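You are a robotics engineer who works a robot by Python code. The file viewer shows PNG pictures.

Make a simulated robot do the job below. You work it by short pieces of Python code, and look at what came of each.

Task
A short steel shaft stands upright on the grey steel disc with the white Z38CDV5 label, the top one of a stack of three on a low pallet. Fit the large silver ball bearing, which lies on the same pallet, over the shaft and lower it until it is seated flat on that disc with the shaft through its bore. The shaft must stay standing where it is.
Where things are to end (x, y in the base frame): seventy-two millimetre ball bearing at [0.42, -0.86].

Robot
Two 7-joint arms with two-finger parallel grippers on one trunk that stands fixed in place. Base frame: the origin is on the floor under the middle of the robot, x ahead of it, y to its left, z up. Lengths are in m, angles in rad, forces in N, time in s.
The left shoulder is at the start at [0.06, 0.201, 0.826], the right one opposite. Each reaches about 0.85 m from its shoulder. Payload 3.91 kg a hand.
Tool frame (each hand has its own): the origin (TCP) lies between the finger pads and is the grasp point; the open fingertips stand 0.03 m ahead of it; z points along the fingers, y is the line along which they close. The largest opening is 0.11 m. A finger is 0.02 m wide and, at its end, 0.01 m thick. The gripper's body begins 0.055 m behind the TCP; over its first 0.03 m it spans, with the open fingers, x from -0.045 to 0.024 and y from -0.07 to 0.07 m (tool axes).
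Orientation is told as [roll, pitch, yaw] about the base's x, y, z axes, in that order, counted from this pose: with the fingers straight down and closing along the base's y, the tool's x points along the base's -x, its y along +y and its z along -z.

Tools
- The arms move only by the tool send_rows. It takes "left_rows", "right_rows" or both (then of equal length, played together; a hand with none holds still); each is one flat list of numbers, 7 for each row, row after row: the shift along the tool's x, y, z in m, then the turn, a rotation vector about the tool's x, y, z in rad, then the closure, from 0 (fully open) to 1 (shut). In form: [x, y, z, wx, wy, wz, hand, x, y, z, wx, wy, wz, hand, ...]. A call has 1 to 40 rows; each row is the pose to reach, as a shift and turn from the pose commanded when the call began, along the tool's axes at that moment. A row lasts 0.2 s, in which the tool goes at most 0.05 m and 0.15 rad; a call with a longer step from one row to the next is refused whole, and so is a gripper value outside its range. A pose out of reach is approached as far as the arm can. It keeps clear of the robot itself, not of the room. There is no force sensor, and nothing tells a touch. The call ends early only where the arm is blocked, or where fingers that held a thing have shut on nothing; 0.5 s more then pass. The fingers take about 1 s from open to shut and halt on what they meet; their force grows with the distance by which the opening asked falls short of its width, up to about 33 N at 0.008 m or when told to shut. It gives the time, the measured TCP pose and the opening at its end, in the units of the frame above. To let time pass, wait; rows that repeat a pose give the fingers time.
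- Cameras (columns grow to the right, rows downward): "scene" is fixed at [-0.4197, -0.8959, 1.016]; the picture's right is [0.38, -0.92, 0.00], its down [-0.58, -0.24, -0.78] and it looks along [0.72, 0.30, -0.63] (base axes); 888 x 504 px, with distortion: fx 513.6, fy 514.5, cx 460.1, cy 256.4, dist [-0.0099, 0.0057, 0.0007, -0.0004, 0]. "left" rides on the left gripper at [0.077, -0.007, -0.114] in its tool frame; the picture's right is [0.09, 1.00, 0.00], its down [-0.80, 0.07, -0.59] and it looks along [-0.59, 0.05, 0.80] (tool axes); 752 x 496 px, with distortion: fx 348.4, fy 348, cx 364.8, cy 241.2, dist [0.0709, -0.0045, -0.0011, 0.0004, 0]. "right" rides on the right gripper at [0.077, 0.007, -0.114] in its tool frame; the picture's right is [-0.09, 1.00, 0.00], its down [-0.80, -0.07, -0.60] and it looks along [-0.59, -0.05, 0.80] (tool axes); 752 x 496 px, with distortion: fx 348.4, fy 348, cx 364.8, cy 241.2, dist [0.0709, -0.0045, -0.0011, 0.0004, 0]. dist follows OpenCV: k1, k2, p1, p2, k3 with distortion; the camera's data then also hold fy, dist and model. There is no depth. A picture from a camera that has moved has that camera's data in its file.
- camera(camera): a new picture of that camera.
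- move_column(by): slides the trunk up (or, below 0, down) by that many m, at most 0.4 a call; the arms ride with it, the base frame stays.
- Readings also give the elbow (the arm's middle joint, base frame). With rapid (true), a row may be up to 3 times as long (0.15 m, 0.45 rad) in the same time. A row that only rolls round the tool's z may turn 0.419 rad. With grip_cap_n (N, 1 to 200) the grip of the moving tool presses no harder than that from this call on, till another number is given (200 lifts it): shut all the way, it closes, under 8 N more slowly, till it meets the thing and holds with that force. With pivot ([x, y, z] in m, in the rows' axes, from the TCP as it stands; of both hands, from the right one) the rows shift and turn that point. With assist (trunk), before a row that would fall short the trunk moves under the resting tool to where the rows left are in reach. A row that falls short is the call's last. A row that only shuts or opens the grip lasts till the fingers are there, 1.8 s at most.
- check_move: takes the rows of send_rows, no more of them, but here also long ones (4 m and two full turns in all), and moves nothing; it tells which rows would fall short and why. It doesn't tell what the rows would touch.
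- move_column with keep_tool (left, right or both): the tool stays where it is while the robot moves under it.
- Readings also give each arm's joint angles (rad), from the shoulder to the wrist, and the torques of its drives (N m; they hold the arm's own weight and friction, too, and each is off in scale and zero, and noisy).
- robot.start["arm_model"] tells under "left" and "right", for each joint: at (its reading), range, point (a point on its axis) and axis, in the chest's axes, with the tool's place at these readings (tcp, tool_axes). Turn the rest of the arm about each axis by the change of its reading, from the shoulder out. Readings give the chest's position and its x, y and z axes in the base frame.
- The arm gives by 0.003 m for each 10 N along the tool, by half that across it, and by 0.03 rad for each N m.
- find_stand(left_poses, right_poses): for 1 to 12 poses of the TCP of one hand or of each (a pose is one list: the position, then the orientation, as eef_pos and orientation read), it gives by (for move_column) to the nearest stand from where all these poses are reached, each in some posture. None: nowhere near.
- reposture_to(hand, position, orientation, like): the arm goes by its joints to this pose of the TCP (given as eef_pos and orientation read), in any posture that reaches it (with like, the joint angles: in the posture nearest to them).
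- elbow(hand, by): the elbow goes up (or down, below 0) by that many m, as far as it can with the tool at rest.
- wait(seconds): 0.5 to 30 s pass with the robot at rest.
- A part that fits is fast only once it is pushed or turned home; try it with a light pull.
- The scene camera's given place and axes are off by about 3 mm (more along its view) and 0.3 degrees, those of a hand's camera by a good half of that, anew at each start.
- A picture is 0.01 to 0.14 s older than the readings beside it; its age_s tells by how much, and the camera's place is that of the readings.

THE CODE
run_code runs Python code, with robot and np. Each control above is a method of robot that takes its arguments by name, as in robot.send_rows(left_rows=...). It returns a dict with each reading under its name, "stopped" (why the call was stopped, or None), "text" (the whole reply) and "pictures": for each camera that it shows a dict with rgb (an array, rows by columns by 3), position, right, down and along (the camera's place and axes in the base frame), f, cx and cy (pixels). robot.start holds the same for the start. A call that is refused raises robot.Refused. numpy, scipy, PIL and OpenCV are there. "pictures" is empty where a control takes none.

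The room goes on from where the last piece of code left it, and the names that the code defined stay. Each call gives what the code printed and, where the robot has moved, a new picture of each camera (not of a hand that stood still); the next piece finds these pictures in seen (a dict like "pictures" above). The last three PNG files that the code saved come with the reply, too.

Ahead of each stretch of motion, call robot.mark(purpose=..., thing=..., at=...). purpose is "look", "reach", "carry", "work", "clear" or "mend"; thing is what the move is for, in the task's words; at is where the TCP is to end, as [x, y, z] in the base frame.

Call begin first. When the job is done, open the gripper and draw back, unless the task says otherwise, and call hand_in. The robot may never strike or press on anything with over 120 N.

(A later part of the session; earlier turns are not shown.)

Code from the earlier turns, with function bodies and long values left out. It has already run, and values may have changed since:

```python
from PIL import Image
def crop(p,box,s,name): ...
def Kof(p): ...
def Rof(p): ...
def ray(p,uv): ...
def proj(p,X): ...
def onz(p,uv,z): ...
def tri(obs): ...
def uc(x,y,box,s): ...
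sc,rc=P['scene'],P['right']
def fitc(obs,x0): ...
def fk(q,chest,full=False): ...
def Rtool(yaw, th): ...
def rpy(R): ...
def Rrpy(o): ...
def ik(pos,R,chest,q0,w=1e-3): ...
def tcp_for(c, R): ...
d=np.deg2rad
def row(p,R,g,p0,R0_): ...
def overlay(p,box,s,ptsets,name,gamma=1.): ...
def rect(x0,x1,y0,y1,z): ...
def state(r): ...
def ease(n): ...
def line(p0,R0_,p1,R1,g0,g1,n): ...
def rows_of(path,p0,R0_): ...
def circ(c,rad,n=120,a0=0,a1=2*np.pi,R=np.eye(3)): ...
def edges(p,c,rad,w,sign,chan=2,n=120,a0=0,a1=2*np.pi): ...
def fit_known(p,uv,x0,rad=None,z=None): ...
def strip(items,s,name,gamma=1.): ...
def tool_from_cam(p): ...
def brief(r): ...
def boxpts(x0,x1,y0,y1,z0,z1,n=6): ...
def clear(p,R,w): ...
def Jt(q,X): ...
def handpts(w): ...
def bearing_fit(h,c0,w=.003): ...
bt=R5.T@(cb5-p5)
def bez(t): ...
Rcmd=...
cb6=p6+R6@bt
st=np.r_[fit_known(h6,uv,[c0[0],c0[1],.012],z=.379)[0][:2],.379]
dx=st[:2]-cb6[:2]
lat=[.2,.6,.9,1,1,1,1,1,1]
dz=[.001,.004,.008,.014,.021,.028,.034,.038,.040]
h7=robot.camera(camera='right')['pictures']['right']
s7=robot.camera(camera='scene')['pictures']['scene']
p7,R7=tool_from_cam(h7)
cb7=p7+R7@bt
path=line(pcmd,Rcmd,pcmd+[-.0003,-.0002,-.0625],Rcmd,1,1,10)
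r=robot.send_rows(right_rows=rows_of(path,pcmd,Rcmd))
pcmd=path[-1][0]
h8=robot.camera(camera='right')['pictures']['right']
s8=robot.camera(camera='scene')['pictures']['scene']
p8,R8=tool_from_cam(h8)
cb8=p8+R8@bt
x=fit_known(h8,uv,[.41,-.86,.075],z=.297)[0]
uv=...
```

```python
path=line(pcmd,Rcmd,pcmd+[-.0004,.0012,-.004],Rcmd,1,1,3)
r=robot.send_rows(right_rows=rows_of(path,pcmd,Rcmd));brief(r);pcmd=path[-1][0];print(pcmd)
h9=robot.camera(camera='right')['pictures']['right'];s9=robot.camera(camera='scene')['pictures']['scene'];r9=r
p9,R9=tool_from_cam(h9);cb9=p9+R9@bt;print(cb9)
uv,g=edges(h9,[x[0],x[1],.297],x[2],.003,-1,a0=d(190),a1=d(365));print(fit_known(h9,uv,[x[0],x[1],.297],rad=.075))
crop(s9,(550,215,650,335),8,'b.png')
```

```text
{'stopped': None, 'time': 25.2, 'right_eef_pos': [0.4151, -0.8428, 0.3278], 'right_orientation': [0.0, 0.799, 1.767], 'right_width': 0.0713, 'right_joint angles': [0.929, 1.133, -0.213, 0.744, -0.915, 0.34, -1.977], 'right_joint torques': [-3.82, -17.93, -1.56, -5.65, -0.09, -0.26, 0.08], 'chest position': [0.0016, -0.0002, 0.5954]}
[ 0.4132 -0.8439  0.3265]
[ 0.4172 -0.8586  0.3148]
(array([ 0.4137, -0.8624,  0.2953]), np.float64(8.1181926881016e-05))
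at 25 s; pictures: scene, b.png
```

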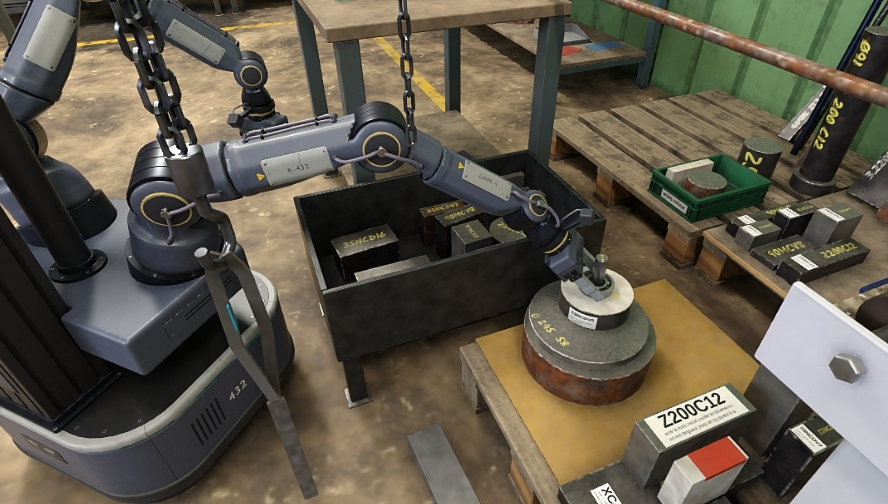

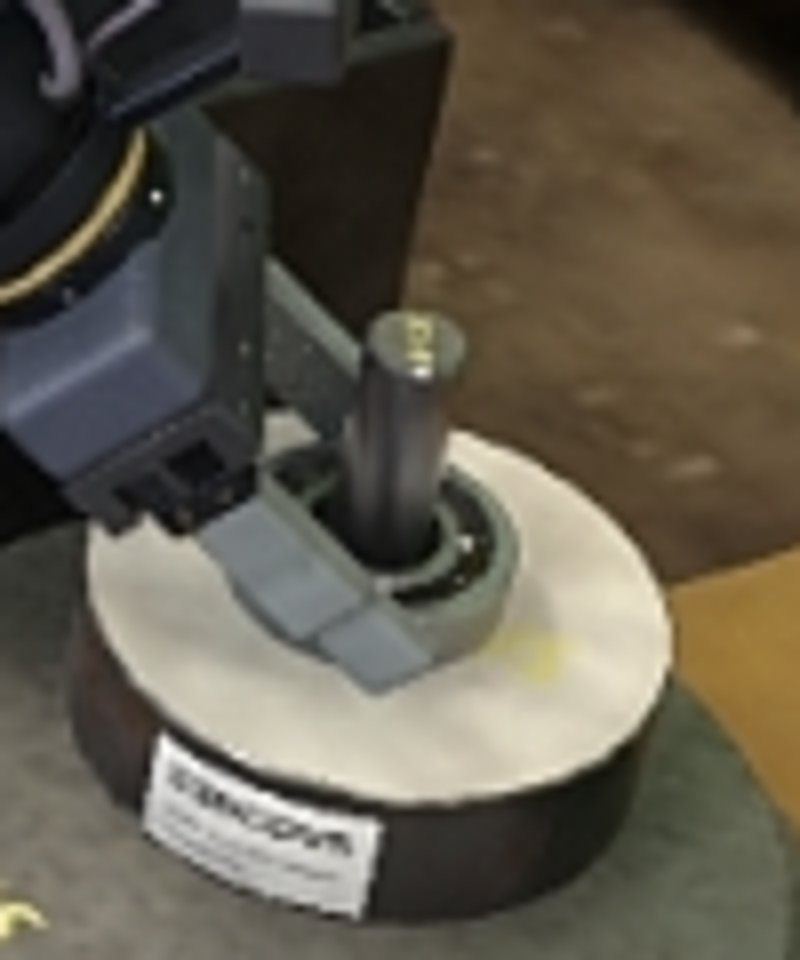

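```python
pa=pcmd+[0,0,.002]
pe=pa-0.11*Rcmd[:,2]+[0,0,.045]
robot.mark(purpose='clear',thing='large silver ball bearing',at=[float(v) for v in pe])
r=robot.send_rows(right_rows=rows_of([(pa,Rcmd,.3),(pa,Rcmd,.08)],pcmd,Rcmd));brief(r);pcmd=pa
rows=rows_of(line(pcmd,Rcmd,pe,Rcmd,.08,0,9),pcmd,Rcmd)
if r['right_width']>.09:
    r=robot.send_rows(right_rows=rows);brief(r);pcmd=pe
s10=robot.camera(camera='scene')['pictures']['scene'];h10=robot.camera(camera='right')['pictures']['right']
strip([(sc,(555,240,645,340)),(s10,(555,240,645,340))],7,'a.png')
Image.fromarray(np.clip(3*abs(sc['rgb'].astype(int)-s10['rgb']),0,255).astype(np.uint8)).save('b.png')
```

```text
{'stopped': None, 'time': 26.2, 'right_eef_pos': [0.4147, -0.8423, 0.3275], 'right_orientation': [0.0, 0.803, 1.767], 'right_width': 0.1014, 'right_joint angles': [0.925, 1.131, -0.22, 0.749, -0.918, 0.337, -1.97], 'right_joint torques': [-4.06, -17.97, -1.45, -6.47, -0.01, -0.16, 0.19], 'chest position': [0.0016, -0.0002, 0.5953]}
{'stopped': None, 'time': 29.0, 'right_eef_pos': [0.3995, -0.7634, 0.4468], 'right_orientation': [0.001, 0.8, 1.769], 'right_width': 0.1082, 'right_joint angles': [0.637, 0.723, -0.454, 1.295, -1.026, 0.286, -1.749], 'right_joint torques': [-4.53, -16.34, -2.14, -7.2, -0.26, -0.41, 0.19], 'chest position': [0.0017, -0.0002, 0.5953]}
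at 29 s; pictures: scene, right, a.png, b.png
```

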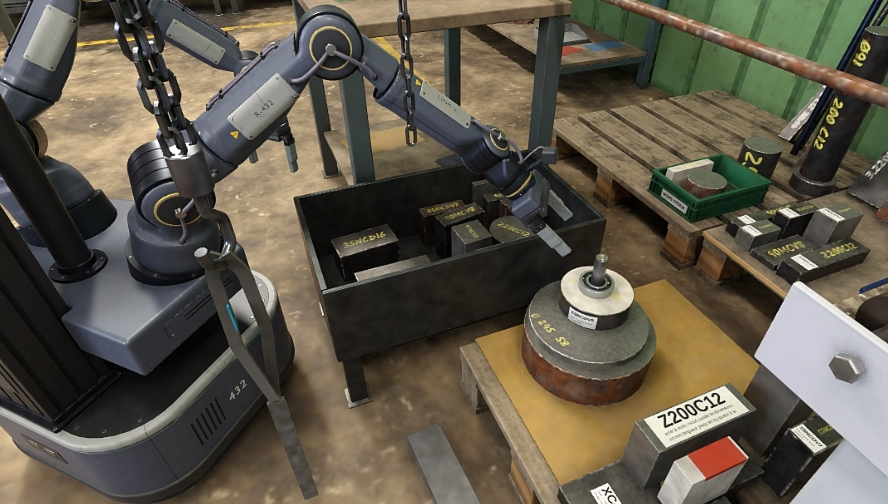

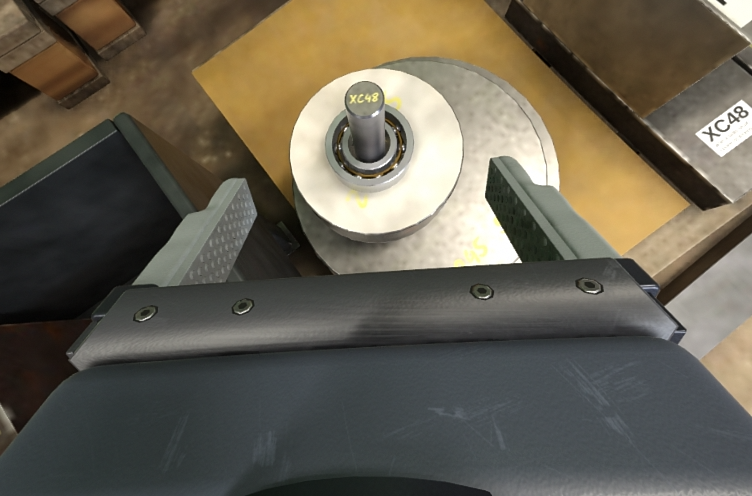

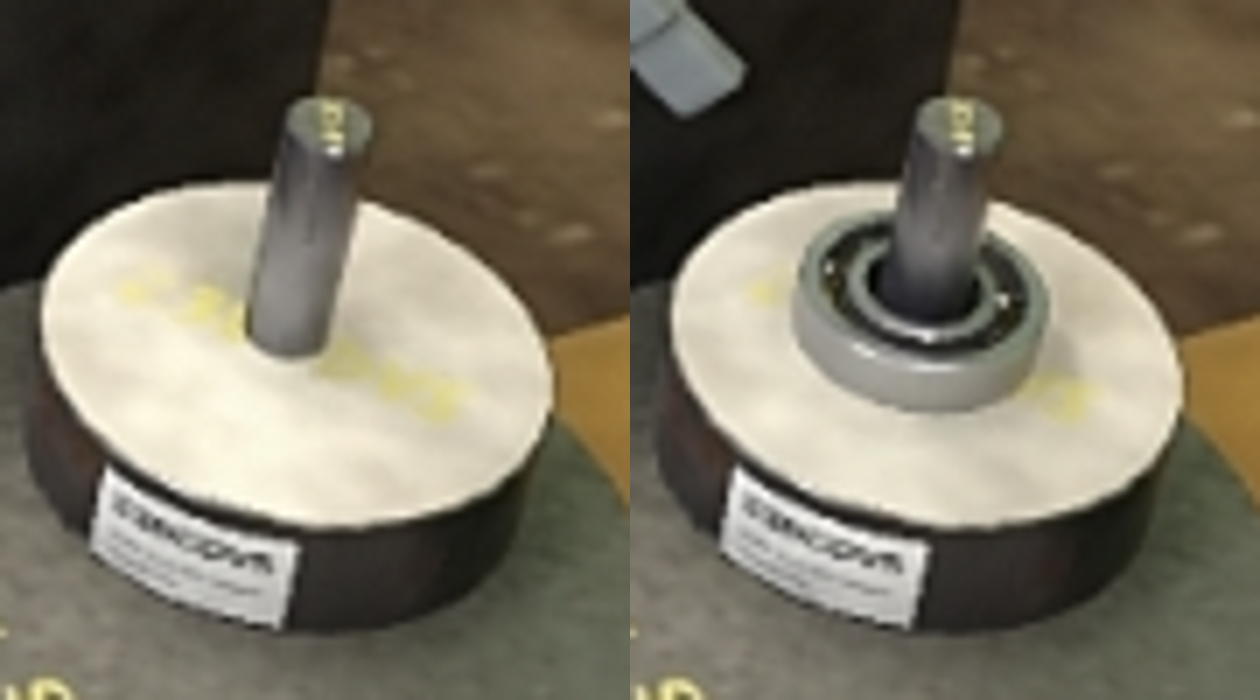

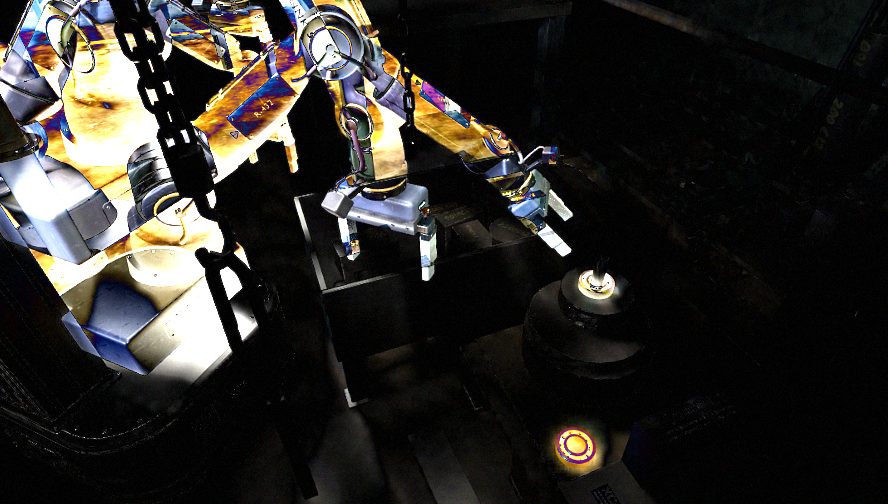

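Request:
hand_in()

```text
Handed in.
```

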